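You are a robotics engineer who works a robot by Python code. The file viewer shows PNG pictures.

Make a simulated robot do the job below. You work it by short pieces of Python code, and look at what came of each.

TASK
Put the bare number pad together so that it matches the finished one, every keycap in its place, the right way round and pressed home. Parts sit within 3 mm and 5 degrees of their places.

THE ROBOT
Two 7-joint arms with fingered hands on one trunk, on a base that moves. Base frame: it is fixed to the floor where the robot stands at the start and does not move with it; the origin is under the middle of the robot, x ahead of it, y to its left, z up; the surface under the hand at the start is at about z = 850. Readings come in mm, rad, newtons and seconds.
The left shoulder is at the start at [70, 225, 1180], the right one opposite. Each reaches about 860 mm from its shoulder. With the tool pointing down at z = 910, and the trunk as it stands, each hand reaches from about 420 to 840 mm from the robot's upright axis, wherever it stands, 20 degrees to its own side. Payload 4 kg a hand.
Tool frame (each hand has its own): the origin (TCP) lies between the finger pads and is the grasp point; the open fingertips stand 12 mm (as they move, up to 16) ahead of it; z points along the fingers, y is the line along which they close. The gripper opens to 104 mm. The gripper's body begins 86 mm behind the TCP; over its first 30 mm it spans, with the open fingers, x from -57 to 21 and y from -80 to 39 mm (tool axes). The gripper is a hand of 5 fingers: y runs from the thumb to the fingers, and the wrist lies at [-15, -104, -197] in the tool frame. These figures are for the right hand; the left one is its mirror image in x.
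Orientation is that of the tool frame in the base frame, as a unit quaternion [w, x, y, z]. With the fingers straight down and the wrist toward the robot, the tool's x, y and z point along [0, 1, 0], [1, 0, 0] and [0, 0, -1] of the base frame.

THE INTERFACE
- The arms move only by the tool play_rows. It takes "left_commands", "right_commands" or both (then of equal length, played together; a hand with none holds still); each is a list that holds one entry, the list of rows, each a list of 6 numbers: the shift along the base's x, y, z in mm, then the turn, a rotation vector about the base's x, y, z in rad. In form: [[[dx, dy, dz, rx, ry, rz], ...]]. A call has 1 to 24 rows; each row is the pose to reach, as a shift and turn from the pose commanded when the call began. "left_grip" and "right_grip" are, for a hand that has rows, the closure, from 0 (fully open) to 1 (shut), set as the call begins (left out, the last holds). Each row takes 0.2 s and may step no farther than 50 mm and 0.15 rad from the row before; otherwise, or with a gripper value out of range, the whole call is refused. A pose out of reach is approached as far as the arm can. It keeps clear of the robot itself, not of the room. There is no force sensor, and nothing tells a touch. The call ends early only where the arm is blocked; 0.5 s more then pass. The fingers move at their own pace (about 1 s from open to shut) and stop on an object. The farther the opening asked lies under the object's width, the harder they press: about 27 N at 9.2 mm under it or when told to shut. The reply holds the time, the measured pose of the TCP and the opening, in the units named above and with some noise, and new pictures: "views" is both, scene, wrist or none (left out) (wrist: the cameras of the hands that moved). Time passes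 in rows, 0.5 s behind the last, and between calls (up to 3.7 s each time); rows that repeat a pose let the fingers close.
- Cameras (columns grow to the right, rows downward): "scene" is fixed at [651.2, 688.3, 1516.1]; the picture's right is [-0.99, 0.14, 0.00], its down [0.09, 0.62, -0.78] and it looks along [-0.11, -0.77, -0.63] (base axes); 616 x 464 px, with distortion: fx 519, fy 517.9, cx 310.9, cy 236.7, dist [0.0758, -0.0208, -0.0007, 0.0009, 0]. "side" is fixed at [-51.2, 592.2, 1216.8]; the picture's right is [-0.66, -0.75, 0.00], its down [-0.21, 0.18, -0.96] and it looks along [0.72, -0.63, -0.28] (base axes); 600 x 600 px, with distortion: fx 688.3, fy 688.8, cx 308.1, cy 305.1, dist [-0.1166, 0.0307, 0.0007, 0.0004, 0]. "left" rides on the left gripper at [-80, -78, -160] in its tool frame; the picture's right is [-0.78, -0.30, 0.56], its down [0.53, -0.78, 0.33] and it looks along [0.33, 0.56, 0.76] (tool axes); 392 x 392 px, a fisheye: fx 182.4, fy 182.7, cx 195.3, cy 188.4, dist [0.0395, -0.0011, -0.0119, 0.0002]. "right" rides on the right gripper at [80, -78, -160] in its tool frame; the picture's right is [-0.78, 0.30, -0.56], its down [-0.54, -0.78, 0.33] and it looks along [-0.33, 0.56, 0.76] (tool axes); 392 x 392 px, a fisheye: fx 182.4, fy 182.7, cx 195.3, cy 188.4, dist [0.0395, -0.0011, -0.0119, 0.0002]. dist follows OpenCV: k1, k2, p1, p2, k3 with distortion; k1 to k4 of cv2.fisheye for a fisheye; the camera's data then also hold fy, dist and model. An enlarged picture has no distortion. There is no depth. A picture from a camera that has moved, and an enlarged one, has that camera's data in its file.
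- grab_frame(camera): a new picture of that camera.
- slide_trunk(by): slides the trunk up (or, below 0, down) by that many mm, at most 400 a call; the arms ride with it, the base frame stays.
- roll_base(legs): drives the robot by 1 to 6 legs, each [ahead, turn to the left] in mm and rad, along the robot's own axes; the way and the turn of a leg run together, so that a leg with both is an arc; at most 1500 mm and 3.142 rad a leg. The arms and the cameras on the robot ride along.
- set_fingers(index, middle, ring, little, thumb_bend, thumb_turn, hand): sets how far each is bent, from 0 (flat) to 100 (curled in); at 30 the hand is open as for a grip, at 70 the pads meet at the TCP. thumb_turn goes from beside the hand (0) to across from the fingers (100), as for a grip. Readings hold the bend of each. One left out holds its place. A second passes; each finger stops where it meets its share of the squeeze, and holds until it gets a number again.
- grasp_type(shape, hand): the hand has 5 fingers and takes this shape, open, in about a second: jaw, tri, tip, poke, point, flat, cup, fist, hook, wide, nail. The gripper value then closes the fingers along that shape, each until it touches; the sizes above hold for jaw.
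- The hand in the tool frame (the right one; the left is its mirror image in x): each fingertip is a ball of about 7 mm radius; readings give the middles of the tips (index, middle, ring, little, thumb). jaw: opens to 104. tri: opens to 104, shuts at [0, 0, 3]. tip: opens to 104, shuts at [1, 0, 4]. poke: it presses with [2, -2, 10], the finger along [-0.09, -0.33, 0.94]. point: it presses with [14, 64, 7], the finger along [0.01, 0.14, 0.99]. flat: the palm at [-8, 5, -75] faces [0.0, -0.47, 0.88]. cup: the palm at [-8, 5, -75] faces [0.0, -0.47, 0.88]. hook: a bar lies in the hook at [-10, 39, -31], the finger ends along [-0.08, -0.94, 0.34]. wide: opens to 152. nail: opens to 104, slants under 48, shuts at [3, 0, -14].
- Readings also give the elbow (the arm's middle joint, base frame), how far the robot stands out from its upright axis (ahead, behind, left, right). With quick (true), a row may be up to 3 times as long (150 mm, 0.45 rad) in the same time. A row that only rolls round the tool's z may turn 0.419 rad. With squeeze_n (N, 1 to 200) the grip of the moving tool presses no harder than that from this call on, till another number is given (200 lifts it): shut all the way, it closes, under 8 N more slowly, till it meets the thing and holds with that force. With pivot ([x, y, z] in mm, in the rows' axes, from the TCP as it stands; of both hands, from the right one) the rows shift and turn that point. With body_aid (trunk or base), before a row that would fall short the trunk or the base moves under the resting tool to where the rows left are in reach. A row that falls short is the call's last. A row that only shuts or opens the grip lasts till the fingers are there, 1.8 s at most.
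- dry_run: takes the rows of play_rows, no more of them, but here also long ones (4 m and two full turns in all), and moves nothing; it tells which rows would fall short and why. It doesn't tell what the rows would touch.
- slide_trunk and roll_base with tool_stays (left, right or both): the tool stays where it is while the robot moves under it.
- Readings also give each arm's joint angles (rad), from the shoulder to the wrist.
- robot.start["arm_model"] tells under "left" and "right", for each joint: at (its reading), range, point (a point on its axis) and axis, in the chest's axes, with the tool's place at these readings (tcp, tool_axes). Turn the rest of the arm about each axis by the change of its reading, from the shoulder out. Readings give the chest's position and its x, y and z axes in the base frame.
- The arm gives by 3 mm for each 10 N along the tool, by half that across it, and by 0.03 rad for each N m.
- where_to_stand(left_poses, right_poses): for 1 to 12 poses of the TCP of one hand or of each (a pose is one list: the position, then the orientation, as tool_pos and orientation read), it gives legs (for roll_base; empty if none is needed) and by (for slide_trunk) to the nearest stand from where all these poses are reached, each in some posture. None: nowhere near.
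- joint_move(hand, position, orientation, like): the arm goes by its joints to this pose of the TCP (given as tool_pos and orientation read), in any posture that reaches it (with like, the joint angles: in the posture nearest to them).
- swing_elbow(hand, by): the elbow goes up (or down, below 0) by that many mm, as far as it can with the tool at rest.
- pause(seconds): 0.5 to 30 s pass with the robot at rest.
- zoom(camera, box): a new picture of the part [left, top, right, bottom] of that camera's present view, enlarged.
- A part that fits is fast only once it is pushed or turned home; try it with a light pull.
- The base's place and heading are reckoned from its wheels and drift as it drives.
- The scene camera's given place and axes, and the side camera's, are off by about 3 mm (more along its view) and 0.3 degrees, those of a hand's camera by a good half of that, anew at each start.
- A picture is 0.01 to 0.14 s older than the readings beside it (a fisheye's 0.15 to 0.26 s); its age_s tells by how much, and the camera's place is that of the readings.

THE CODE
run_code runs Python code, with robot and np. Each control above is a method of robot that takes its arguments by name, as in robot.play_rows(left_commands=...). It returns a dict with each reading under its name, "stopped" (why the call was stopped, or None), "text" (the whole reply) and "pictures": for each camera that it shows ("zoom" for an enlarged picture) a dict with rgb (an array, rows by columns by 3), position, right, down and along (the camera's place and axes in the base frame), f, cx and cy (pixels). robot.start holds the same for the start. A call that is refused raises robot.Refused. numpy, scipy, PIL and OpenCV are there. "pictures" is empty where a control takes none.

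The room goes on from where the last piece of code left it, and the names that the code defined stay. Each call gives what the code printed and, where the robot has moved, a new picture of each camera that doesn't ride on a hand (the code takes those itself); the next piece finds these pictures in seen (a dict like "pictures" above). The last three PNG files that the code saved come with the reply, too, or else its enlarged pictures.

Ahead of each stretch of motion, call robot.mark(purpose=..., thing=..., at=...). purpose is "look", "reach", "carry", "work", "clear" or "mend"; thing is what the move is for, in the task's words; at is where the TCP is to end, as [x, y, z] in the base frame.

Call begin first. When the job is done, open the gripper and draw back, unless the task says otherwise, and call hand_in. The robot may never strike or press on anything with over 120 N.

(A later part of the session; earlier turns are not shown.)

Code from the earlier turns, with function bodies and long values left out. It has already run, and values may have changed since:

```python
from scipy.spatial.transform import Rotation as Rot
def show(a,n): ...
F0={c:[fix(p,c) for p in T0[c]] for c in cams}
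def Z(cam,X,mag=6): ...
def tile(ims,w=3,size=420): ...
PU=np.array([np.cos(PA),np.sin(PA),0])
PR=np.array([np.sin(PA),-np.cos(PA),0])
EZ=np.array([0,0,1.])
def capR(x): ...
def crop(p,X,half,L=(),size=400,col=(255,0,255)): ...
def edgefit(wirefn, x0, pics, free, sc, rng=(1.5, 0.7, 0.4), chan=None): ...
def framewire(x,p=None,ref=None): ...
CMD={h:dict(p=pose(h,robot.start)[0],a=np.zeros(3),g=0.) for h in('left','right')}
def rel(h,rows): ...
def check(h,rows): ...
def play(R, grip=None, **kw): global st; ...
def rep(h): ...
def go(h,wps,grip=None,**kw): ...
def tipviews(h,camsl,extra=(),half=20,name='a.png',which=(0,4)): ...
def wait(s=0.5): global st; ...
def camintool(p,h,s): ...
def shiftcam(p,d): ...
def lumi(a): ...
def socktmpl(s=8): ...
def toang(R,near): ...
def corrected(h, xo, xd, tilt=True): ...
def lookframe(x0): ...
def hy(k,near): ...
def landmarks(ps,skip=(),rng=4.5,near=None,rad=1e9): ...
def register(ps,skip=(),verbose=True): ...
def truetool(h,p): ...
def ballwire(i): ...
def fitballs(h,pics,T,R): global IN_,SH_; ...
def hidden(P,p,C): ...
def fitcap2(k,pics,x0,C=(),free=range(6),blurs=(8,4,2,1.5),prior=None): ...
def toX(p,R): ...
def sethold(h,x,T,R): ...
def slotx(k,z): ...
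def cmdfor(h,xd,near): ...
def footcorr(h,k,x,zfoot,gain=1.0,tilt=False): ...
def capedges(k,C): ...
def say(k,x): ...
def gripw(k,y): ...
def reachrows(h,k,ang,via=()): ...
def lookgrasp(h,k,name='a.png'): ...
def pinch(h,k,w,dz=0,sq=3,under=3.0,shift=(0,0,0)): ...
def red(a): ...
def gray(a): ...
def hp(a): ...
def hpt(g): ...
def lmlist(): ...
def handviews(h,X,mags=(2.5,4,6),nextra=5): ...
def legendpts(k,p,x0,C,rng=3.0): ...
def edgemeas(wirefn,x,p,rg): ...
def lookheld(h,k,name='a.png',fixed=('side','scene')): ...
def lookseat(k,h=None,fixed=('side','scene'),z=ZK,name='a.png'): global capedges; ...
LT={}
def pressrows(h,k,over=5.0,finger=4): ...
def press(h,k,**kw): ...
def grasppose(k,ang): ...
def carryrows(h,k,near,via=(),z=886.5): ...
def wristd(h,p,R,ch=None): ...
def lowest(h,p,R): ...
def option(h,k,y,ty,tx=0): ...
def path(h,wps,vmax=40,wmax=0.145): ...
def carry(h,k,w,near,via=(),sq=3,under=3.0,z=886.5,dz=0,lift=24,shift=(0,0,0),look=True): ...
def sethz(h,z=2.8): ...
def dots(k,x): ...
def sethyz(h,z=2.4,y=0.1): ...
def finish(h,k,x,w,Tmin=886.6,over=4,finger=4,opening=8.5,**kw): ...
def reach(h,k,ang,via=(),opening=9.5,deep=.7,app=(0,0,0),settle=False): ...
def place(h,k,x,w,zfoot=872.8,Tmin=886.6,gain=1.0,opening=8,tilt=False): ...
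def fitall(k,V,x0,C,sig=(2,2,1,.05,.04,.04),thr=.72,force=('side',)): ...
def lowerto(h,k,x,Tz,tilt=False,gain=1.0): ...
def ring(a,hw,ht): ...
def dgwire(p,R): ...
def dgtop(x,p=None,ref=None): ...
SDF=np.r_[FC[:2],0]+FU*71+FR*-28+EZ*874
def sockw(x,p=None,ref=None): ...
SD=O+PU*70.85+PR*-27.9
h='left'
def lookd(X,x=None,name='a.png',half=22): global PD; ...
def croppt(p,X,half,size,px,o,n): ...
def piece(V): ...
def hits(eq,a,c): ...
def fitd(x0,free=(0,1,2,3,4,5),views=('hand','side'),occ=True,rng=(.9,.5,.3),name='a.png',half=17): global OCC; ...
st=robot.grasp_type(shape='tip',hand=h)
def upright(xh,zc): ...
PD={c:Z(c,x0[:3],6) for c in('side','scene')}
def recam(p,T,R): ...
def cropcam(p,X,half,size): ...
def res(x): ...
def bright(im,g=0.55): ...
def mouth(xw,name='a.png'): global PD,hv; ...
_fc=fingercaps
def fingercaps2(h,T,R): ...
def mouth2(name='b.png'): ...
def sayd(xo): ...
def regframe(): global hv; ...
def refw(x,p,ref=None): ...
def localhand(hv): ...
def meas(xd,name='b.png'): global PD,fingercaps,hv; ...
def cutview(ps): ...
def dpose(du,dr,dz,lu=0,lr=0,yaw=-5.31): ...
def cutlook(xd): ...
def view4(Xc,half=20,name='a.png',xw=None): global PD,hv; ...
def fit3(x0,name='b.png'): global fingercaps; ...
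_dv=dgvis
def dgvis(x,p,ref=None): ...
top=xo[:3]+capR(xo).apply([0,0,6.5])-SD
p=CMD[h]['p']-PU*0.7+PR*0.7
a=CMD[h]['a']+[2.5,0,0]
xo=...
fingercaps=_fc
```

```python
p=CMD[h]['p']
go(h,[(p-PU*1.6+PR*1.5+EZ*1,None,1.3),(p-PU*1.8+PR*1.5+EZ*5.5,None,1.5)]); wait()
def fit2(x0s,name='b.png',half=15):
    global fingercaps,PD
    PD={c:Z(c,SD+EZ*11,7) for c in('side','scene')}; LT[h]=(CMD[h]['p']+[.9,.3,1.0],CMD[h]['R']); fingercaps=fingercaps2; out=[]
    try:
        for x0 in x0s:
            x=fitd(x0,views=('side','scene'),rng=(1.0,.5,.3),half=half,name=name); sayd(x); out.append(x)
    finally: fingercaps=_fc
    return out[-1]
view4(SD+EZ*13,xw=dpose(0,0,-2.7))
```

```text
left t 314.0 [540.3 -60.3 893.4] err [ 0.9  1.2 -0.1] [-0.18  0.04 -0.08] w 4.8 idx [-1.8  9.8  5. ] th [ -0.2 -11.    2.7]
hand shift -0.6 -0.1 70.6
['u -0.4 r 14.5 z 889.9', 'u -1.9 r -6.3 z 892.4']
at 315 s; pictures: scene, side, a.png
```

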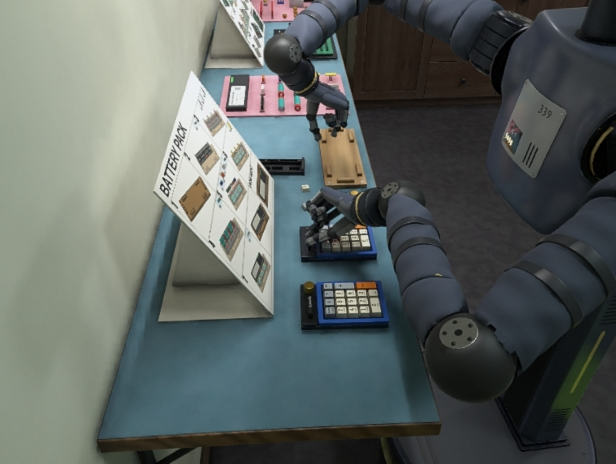

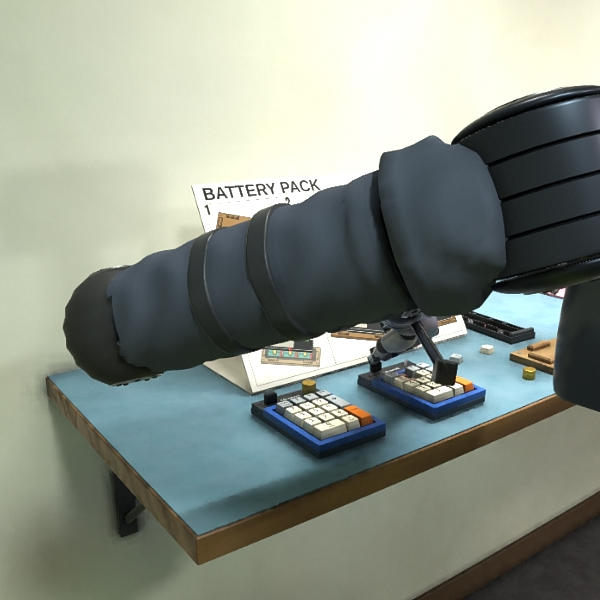

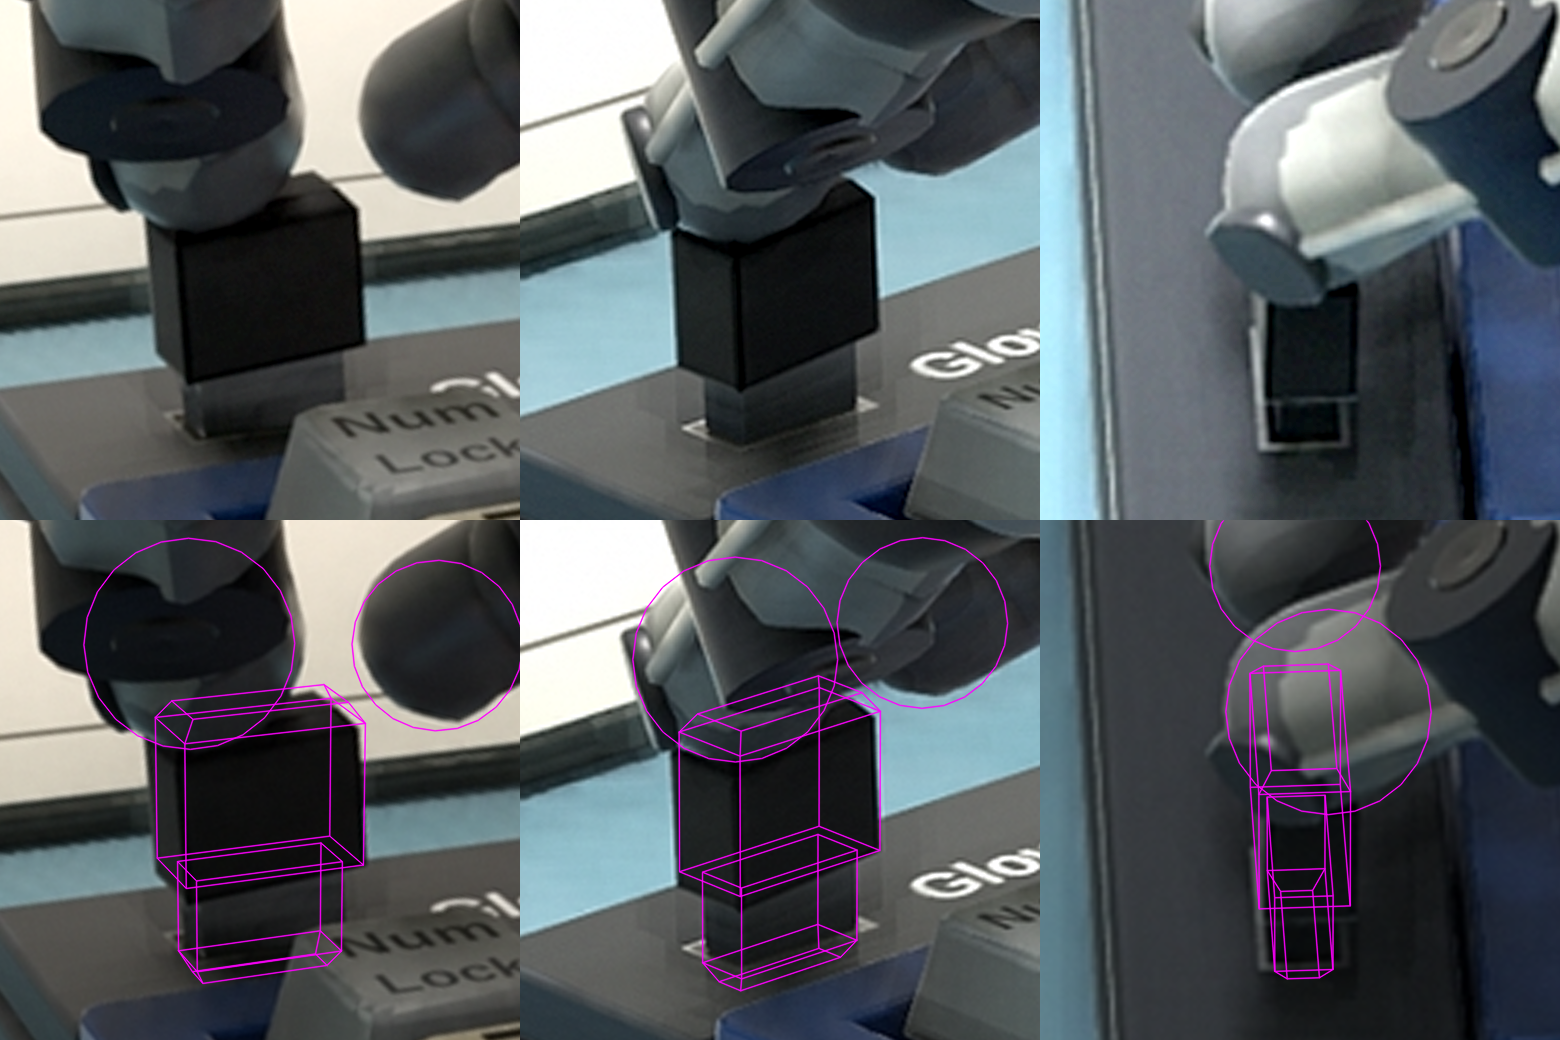

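```python
xo=fit2([dpose(0,0,-3.4,-2,-3.5)])
p=CMD[h]['p']
go(h,[(p+PR*1.2+PU*.2-EZ*.5,None),(p+PR*2.0-PU*1.3-EZ*4.5,None,1.4),(p+PR*2.0-PU*1.4-EZ*6.5,None,1)]); wait()
view4(SD+EZ*11,xw=dpose(0,0,-5))
```

```text
plug u 70.03 r -29.17 z 880.18 ang [-7.2 -4.9 -0.7] 61 0.08
body u 70.03 r -29.17 z 880.18 yaw -7.2 lean u -1.1 r -4.8 tip du -0.52 dr 0.05 dz -2.76
left t 316.6 [537.9 -61.2 890. ] err [0.1 2.2 3. ] [-0.19 -0.47 -0.08] w 4.7 idx [-1.8  9.8  5. ] th [  1.2 -11.1   3.4]
hand shift -0.4 0.8 92.5
['u -1.8 r 16.5 z 883.4', 'u -2.6 r -4.2 z 886.8']
at 317 s; pictures: scene, side, b.png, a.png
```

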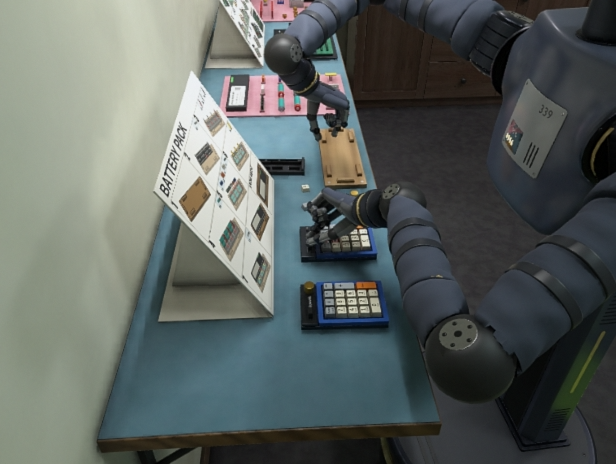

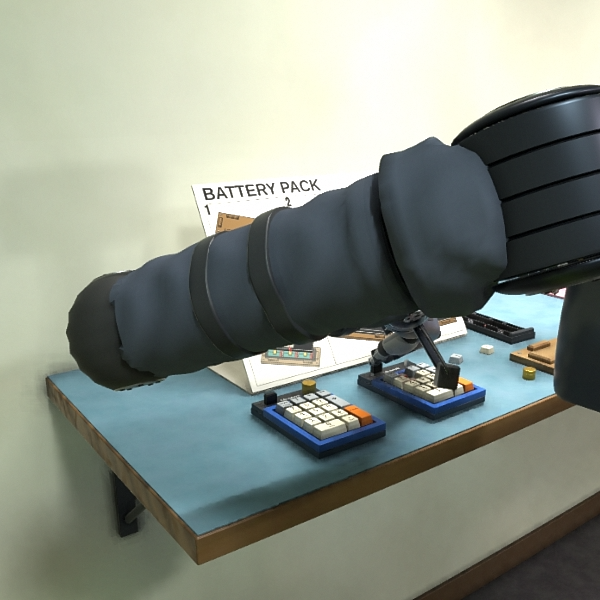

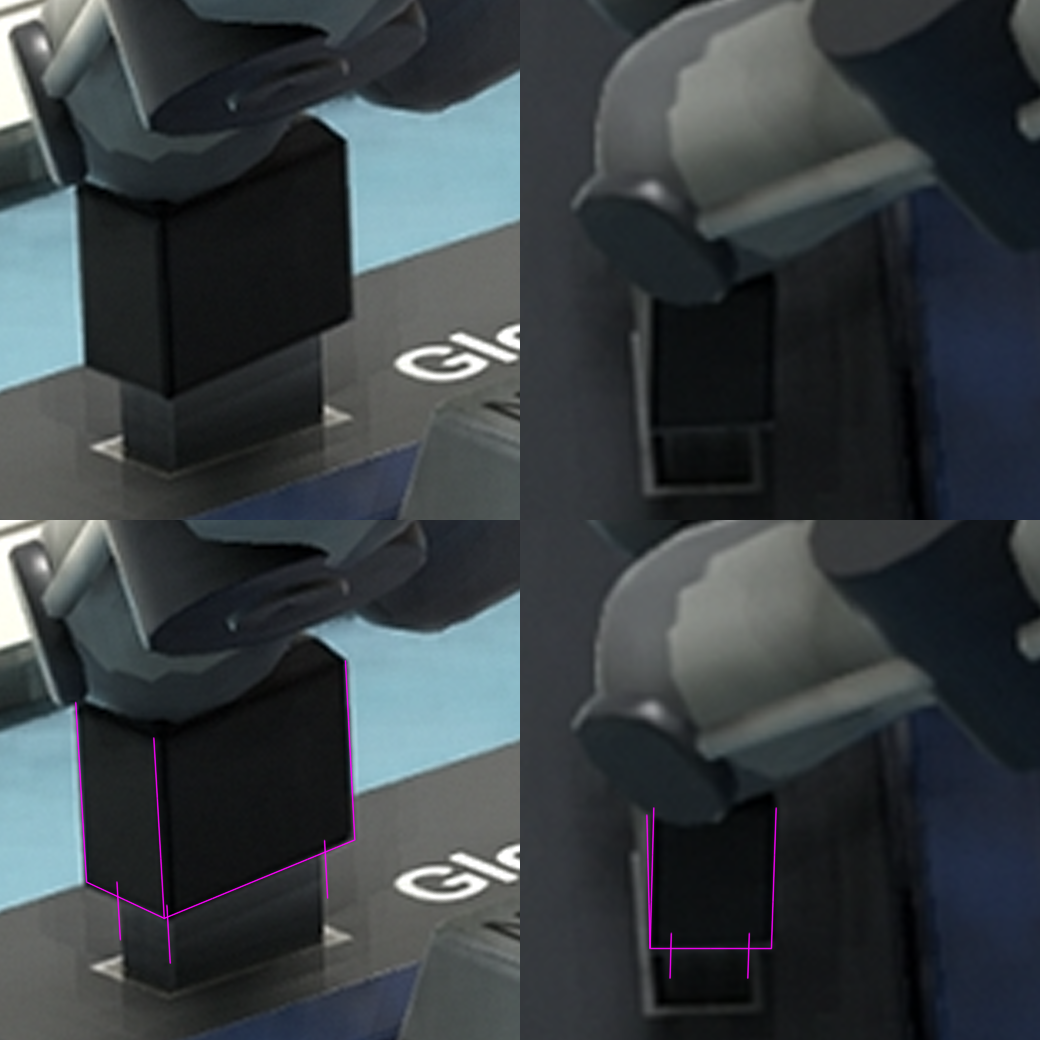

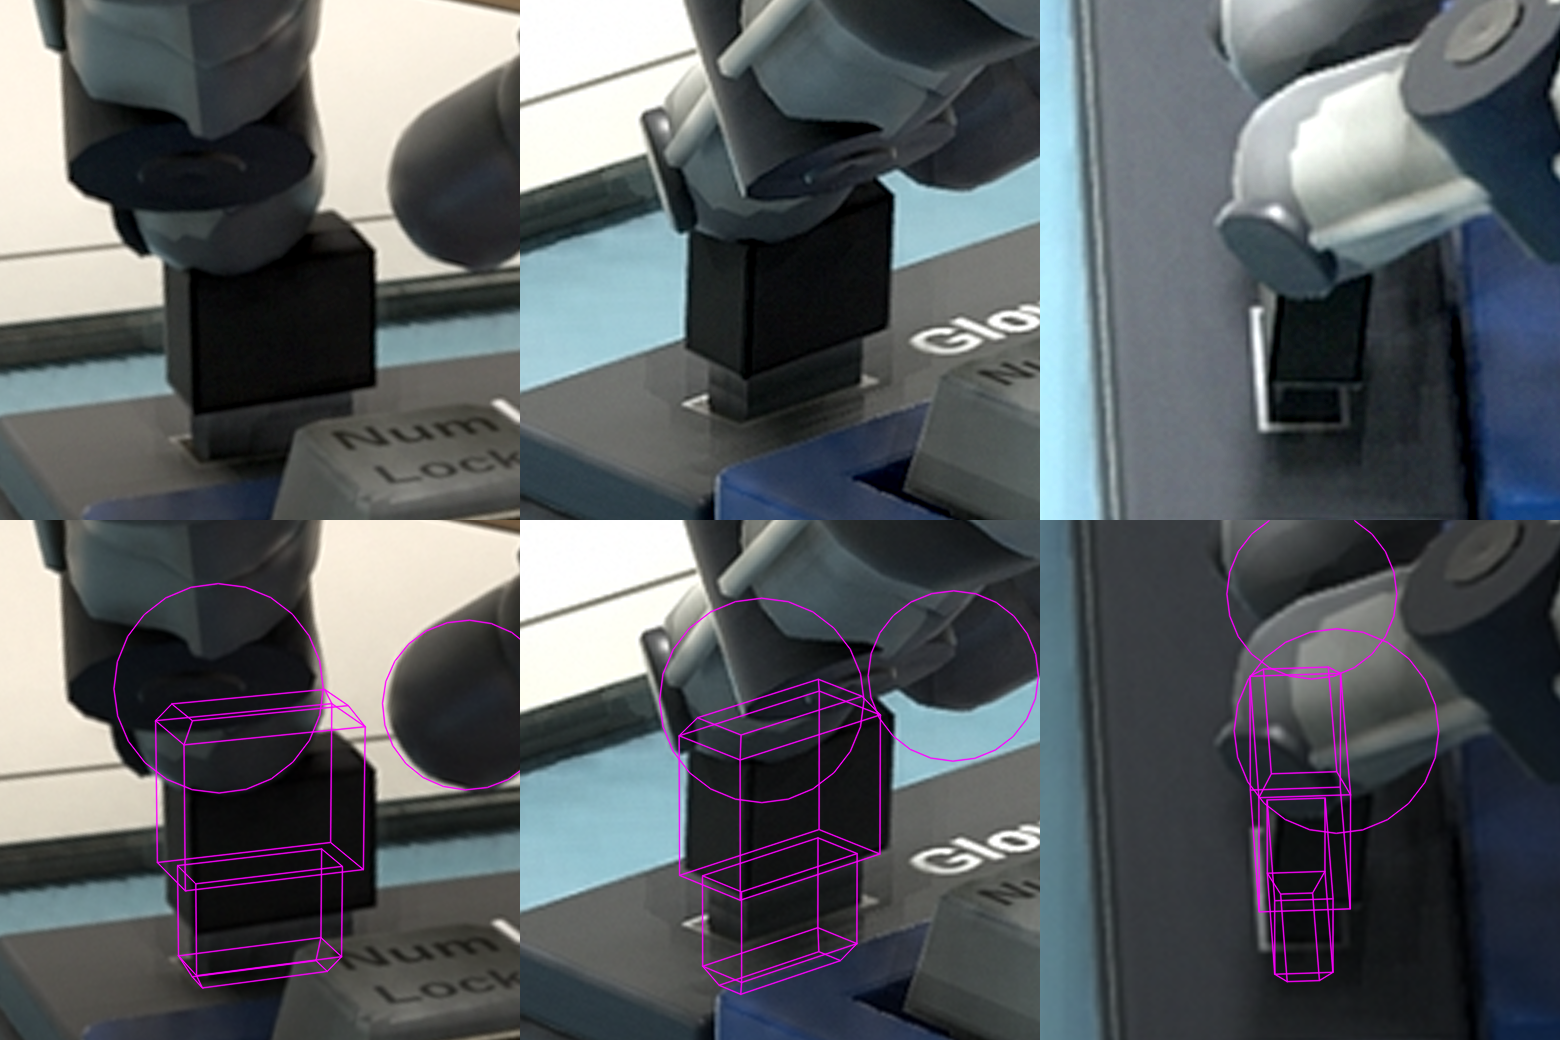

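```python
xo=fit2([dpose(0,0,-4.2,-5,-1)])
top=xo[:3]+capR(xo).apply([0,0,6.5])-SD; print(top@PU,top@PR)
p=CMD[h]['p']-PU*np.clip(top@PU,-2.5,0)*.9-PR*np.clip(top@PR,-1,1)
go(h,[(p,None,1),(p-EZ*3.5,None,1)]); wait()
view4(SD+EZ*9,xw=dpose(0,0,-9))
```

```text
plug u 69.18 r -28.51 z 879.13 ang [-8.5 -2.8 -4. ] 50 0.06
body u 69.18 r -28.51 z 879.13 yaw -8.5 lean u -4.2 r -2.4 tip du -0.54 dr 0.04 dz -3.82
-2.148590428098712 -0.8773113979656718
left t 319.1 [539.3 -61.6 888.2] err [-0.4  2.8  4.7] [-0.09 -0.47 -0.03] w 6.4 idx [-1.8  9.8  5. ] th [ -0.4 -10.9   1.8]
hand shift -1.6 2.0 95.2
['u 0.2 r 17.4 z 879.9', 'u -2.4 r -3.4 z 882.0']
at 320 s; pictures: scene, side, b.png, a.png
```

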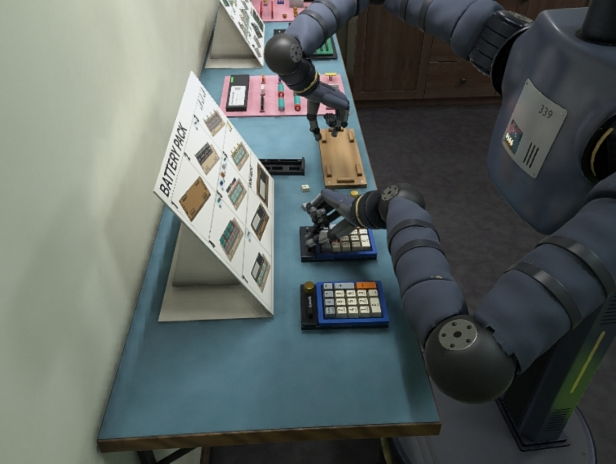

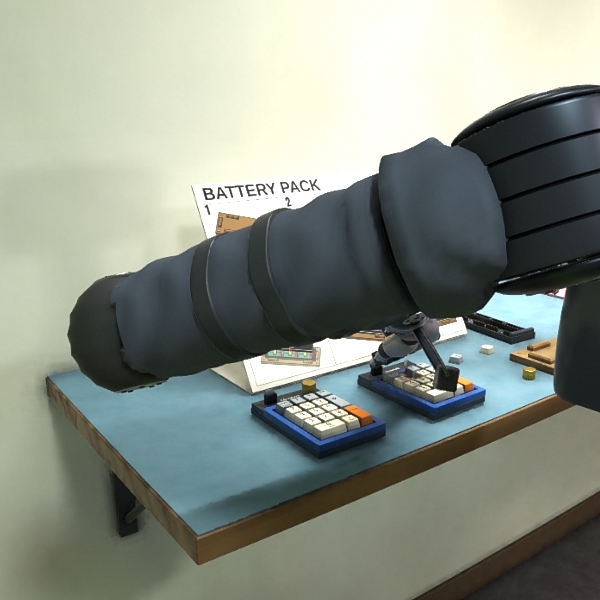

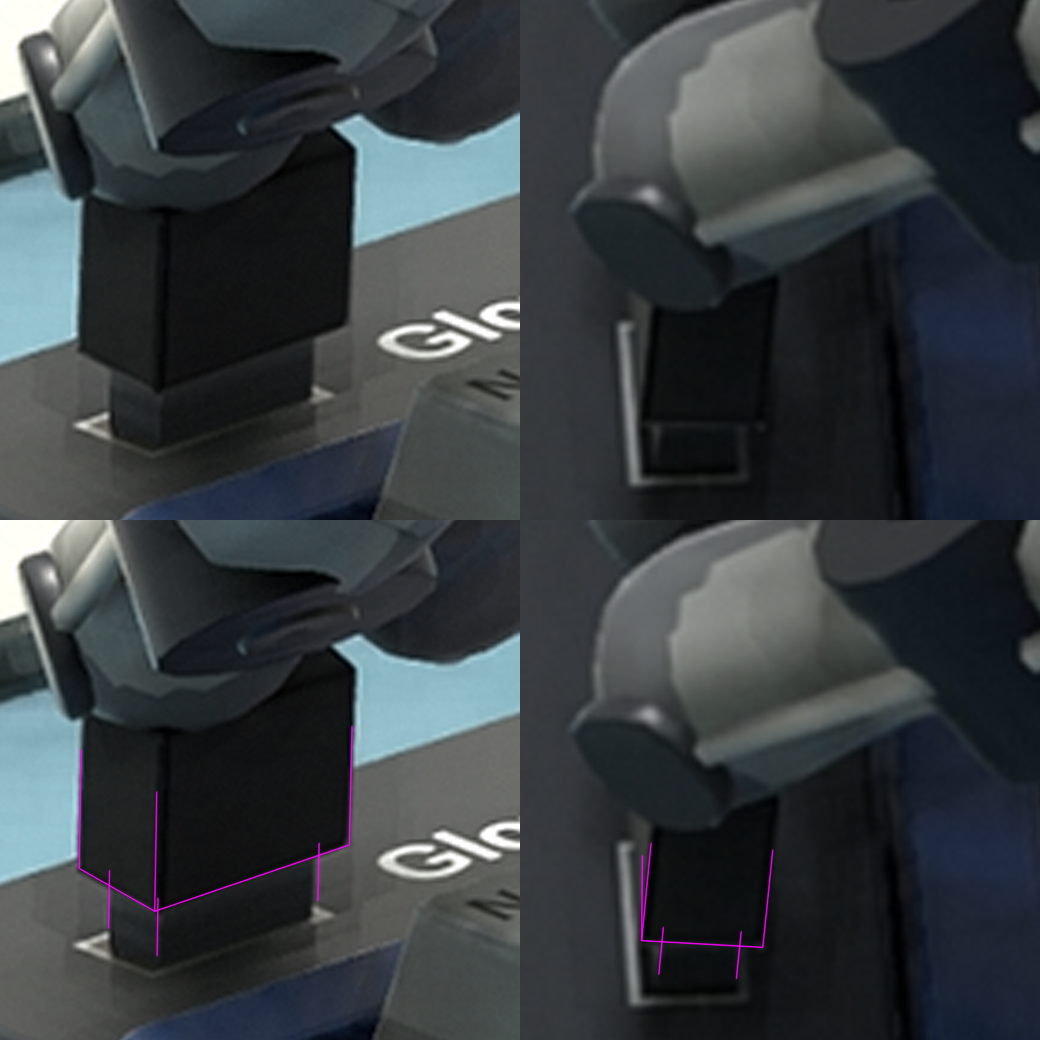

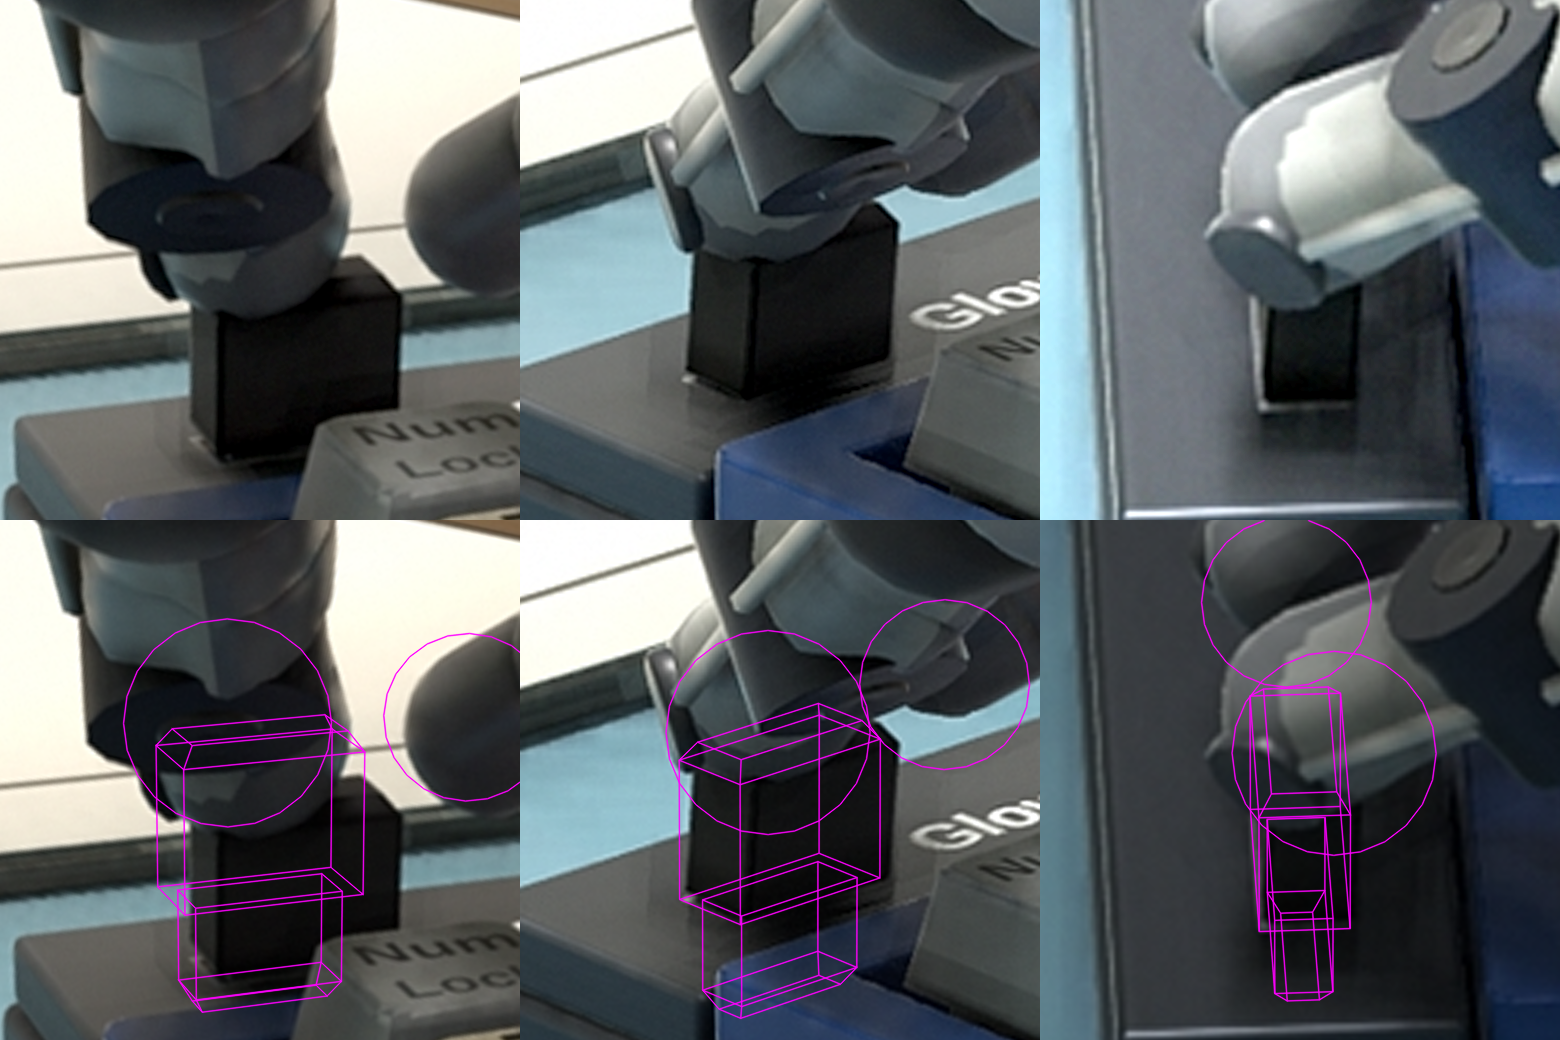

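```python
p=CMD[h]['p']+PU*0.8-PR*0.3
go(h,[(p-EZ*1,None),(p-EZ*3.2,None,1.1),(p-EZ*3.2,None)])
xo=fit2([dpose(0,0,-8.9)],name='c.png')
robot.mark(purpose='clear',thing='USB plug',at=(p+EZ*12).round().tolist())
go(h,[(p+EZ*5-PU*.8-PR*1,None,4.2),(p+EZ*16-PU*3-PR*1,None,11)])
xo=fit2([dpose(0,0,-8.9)])
ims=[]
for X in(SD+EZ*6,np.r_[SDF[:2],873.5]):
    for c in('side','scene'): ims.append(bright(crop(Z(c,X,7),X,14,(),520),.7))
show(tile(ims,2,520),'a.png')
```

```text
left t 320.7 [540.2 -62.4 885.8] err [-0.3  1.8  5.5] [-0.09 -0.47 -0.03] w 4.3 idx [-1.8  9.8  5. ] th [  0.4 -10.4   2.6]
plug u 70.24 r -27.94 z 874.16 ang [-10.1  -1.5  -0.9] 27 0.05
body u 70.24 r -27.94 z 874.16 yaw -10.1 lean u -1.0 r -1.4 tip du -0.33 dr 0.34 dz -8.84
left t 322.0 [536.8 -61.4 898.9] err [-0.8  1.5 -0.6] [-0.24  0.04 -0.23] w 2.6 idx [-1.8  9.8  5. ] th [ -2.1 -10.4   3.3]
plug u 70.42 r -27.70 z 873.88 ang [-8.1  2.  -0.8] 58 0.1
body u 70.42 r -27.70 z 873.88 yaw -8.1 lean u -0.6 r 2.1 tip du -0.27 dr -0.36 dz -9.10
at 322 s; pictures: scene, side, c.png, b.png, a.png
```

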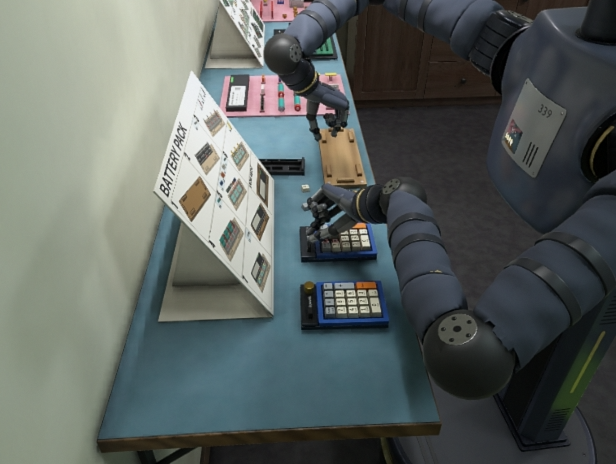

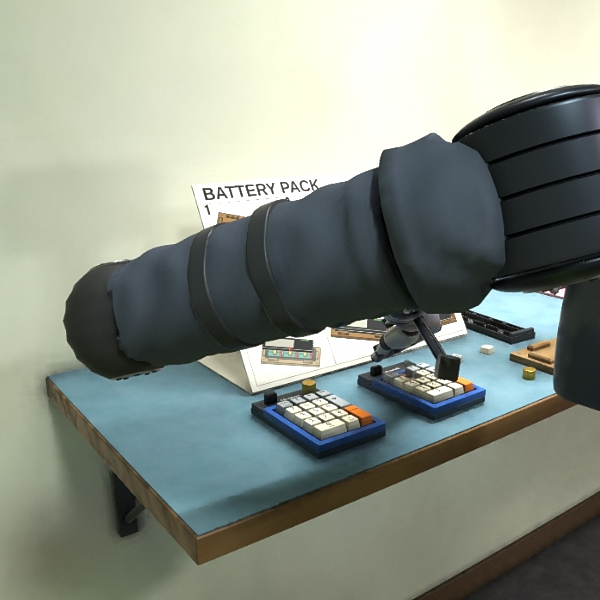

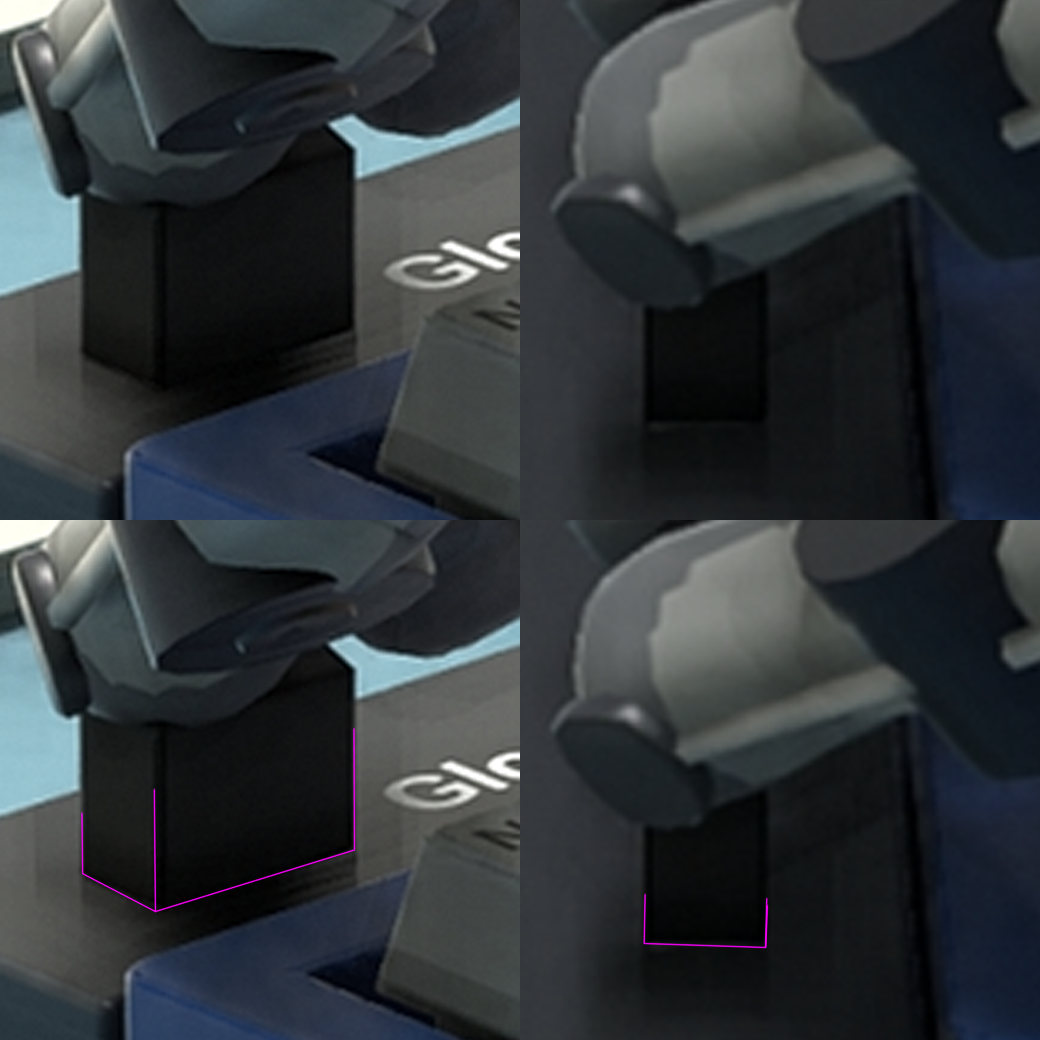

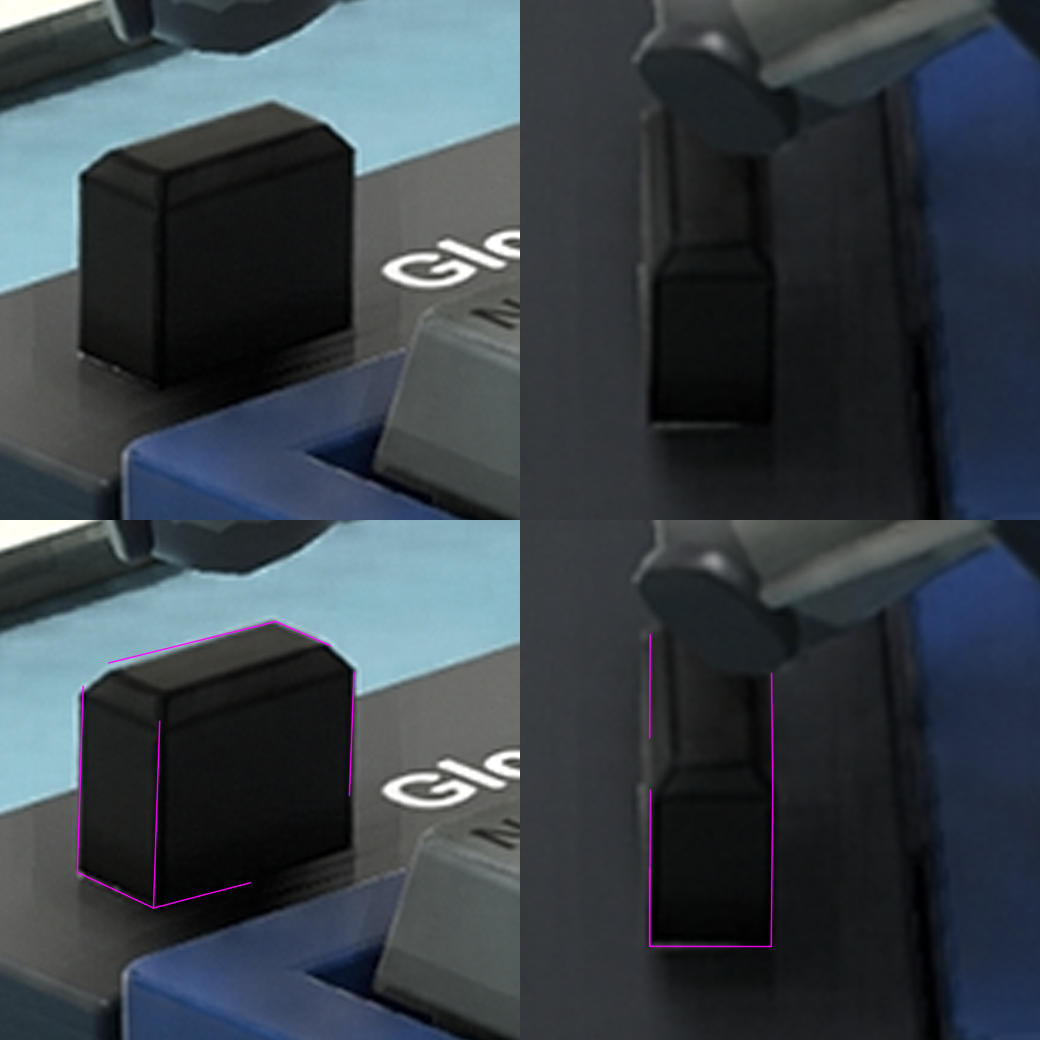

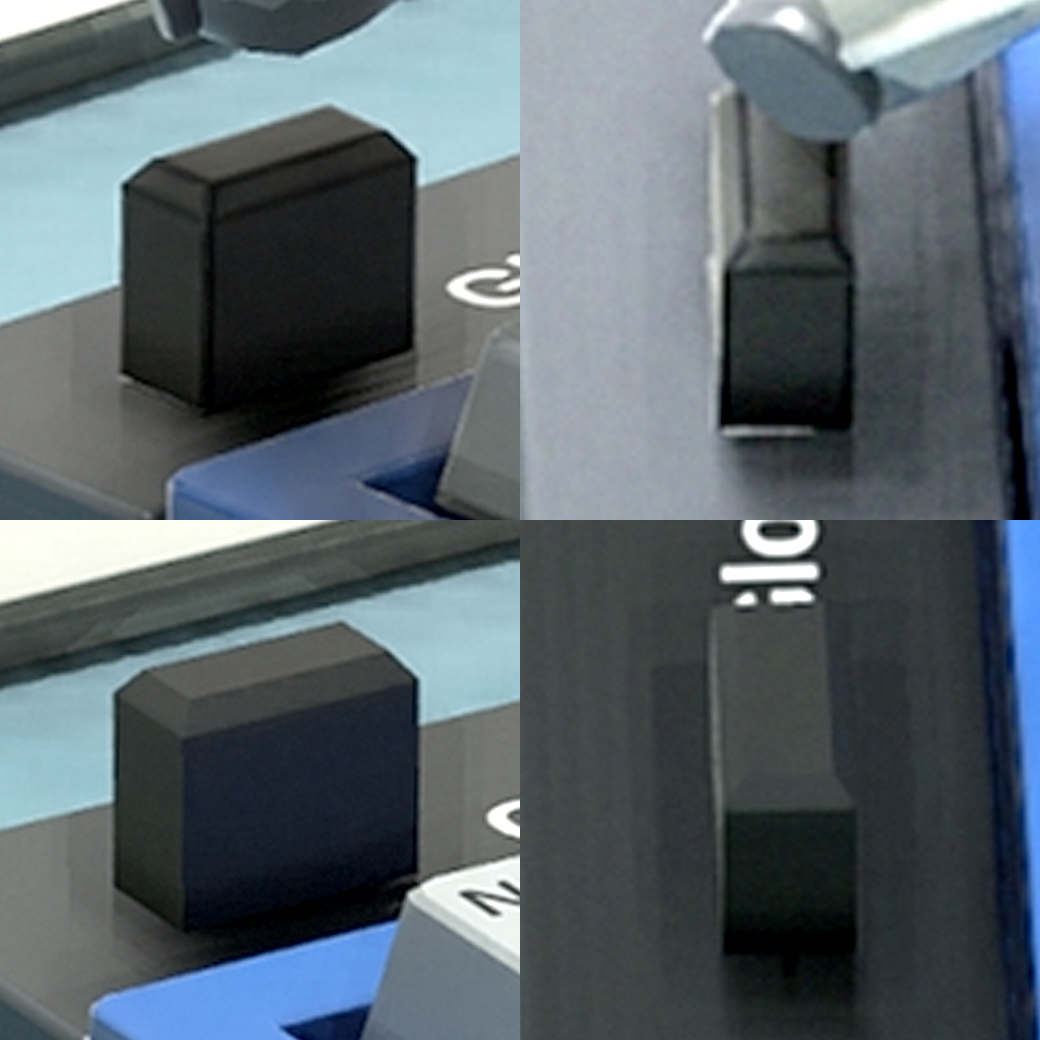

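```python
def bodyw(x,p,ref=None):
    r_=x if ref is None else ref; A=_dv(r_,p,r_); Bq=_dv(x,p,r_)
    return [s for s,a in zip(Bq,A) if max(a[0][2],a[1][2])>868.3]
OCC=fingercaps(h,CMD[h]['p']+[.9,.3,1],CMD[h]['R'])
V=handviews('left',SD+EZ*7)
for nm,X,yw,ex in(('mine',SD,-7,[V[2]]),('finished',np.r_[SDF[:2],867.5],-6.17,[F0['left'],F0['right']])):
    ps=[Z('side',X+EZ*7,8),Z('scene',X+EZ*7,8)]
    for free in((0,1,2,3),(0,1,2,3,4,5)):
        x,n,e=edgefit(bodyw,np.r_[X[:2],874,np.radians(yw),0,0],ps+ex,free,np.array([1,1,1,.06,.06,.06])[list(free)],rng=(.7,.4,.3))
        print(nm,(x[:3]-X).round(2),np.degrees(x[3:]).round(1),n,e)
    if nm=='mine': ims=[crop(p,X+EZ*7,13,bodyw(x,p),520) for p in ps+ex]
show(tile(ims,3,520),'a.png')
```

```text
reg n 12 [-0.32 -1.73  0.4 ] [0.19 0.03 0.03] rms 0.03
mine [-0.42 -0.28  6.04] [-7.8  0.   0. ] 78 0.11
mine [-0.37 -0.31  6.03] [-7.8 -0.  -0.6] 78 0.09
finished [-0.24 -0.07  6.66] [-5.4  0.   0. ] 100 0.11
finished [-0.24 -0.08  6.66] [-5.3 -1.2  1. ] 101 0.09
at 322 s; pictures: a.png
```

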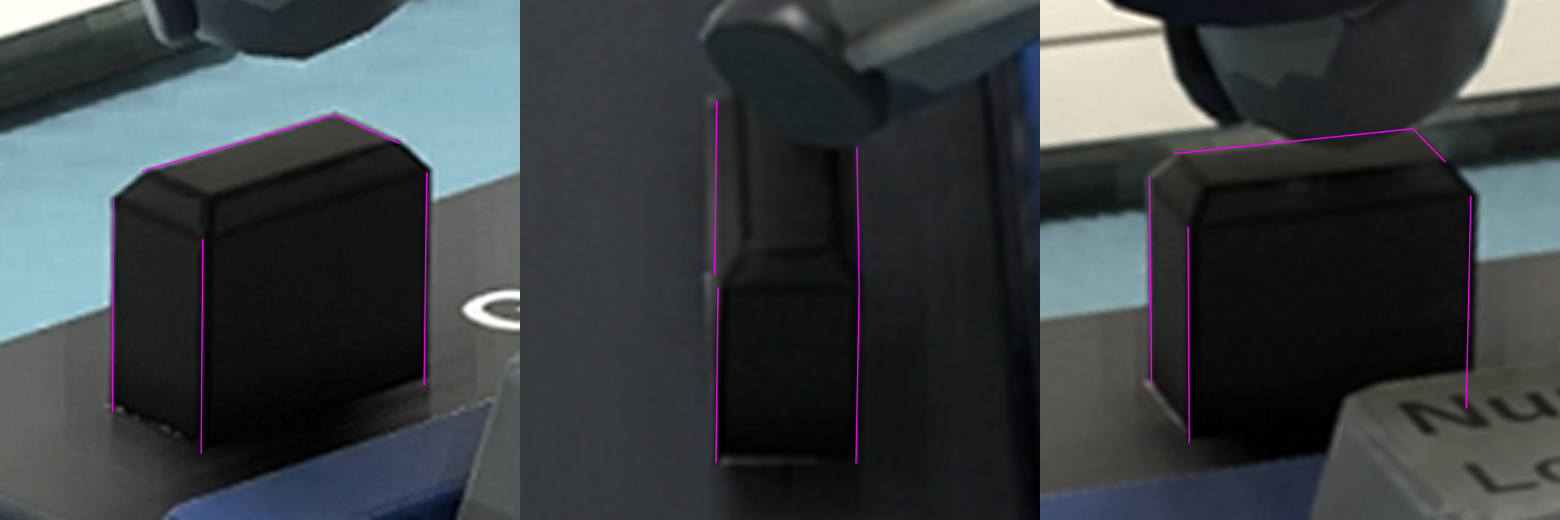

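```python
pp=p+PR*2.5+PU*0.3; pp[2]=877.9; print(p,pp)
robot.mark(purpose='work',thing='USB plug',at=pp.round().tolist())
go(h,[(np.r_[pp[:2]-PR[:2]*1.5-PU[:2]*.8,892],None,8),(pp,None,3.6),(pp,None)])
robot.mark(purpose='clear',thing='USB plug',at=(pp+EZ*22).round().tolist())
go(h,[(pp+EZ*10-PU*.8-PR*1.5,None,5),(pp+EZ*24-PU*3-PR*1.5,None,14)]); wait()
OCC=fingercaps(h,CMD[h]['p']+[.9,.3,1],CMD[h]['R'])
V=handviews('left',SD+EZ*7); X=SD
ps=[Z('side',X+EZ*7,8),Z('scene',X+EZ*7,8),V[2]]
for z0 in(873.5,874.2):
    x,n,e=edgefit(bodyw,np.r_[X[:2],z0,np.radians(-7),0,0],ps,(0,1,2,3),np.array([1,1,1,.06]),rng=(.7,.4,.3))
    print((x[:3]-X).round(2),np.degrees(x[3:]).round(1),n,e)
show(tile([crop(p_,X+EZ*7,13,bodyw(x,p_),520) for p_ in ps],3,520),'a.png')
```

```text
[540.47951741 -64.18003898 883.51824202] [540.54686905 -66.6970737  877.9       ]
left t 323.9 [539.7 -65.5 883.1] err [-0.8  1.2  5.2] [-0.3  -0.47 -0.12] w 2.2 idx [-1.8  9.8  5. ] th [  4.6 -10.1   3.2]
left t 325.5 [538.1 -64.2 902.7] err [0.4 0.7 0.8] [-0.12  0.14  0.07] w 5.2 idx [-1.8  9.8  5. ] th [ -1.3 -11.1   2.1]
NO landmarks
[-0.8  -0.15  6.4 ] [-6.7  0.   0. ] 66 0.09
[-0.81 -0.14  6.4 ] [-6.8  0.   0. ] 66 0.1
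at 326 s; pictures: scene, side, a.png
```

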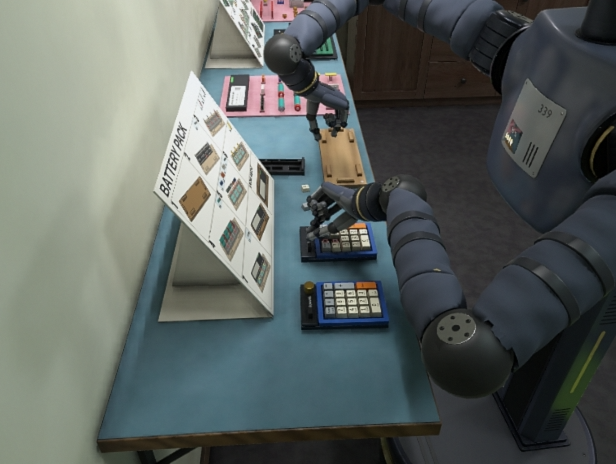

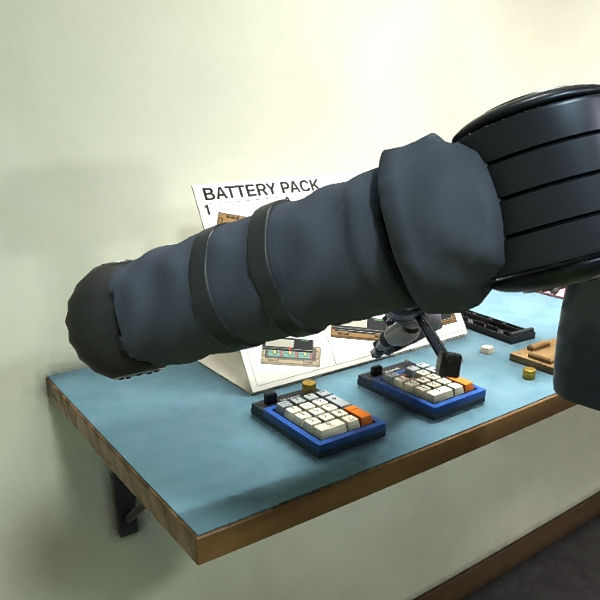

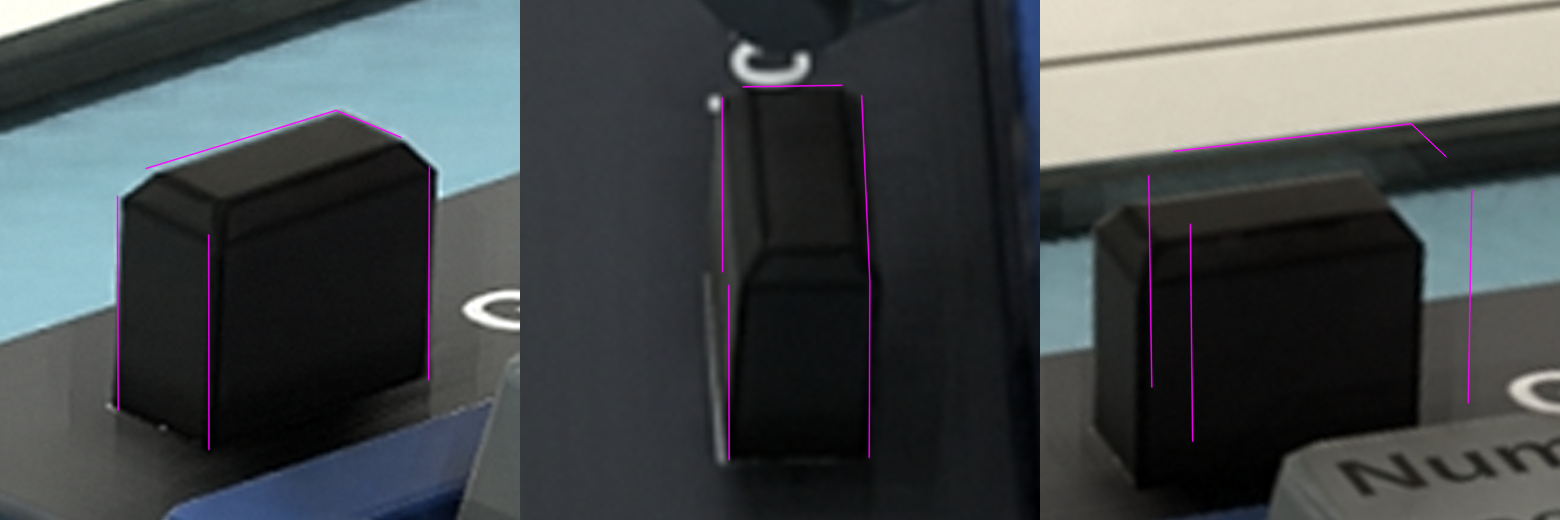

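```python
def fitplug(x0,extra=(),name='a.png',X=SD):
    global OCC
    OCC=[]
    ps=[Z('side',X+EZ*7,8),Z('scene',X+EZ*7,8)]+list(extra)
    x,n,e=edgefit(bodyw,x0,ps,(0,1,2,3,4,5),np.array([1,1,1,.06,.06,.06]),rng=(.7,.4,.3)); sayd(x)
    print('total angle %.1f'%np.degrees((capR(x)*Rot.from_euler('z',5.31,degrees=True)).magnitude()),n,e)
    show(tile([bright(crop(p_,X+EZ*7,13,L,600),.7) for L in((),dgwire(x[:3],capR(x))[:16]) for p_ in ps],len(ps),600),name); return x
xo=fitplug(dpose(0,0,-9.3,-3.5,0,-7))
```

```text
body u 70.07 r -27.66 z 873.71 yaw -5.3 lean u -3.0 r -0.3 tip du 0.04 dr 0.31 dz -9.27
total angle 3.0 54 0.1
at 326 s; pictures: a.png
```

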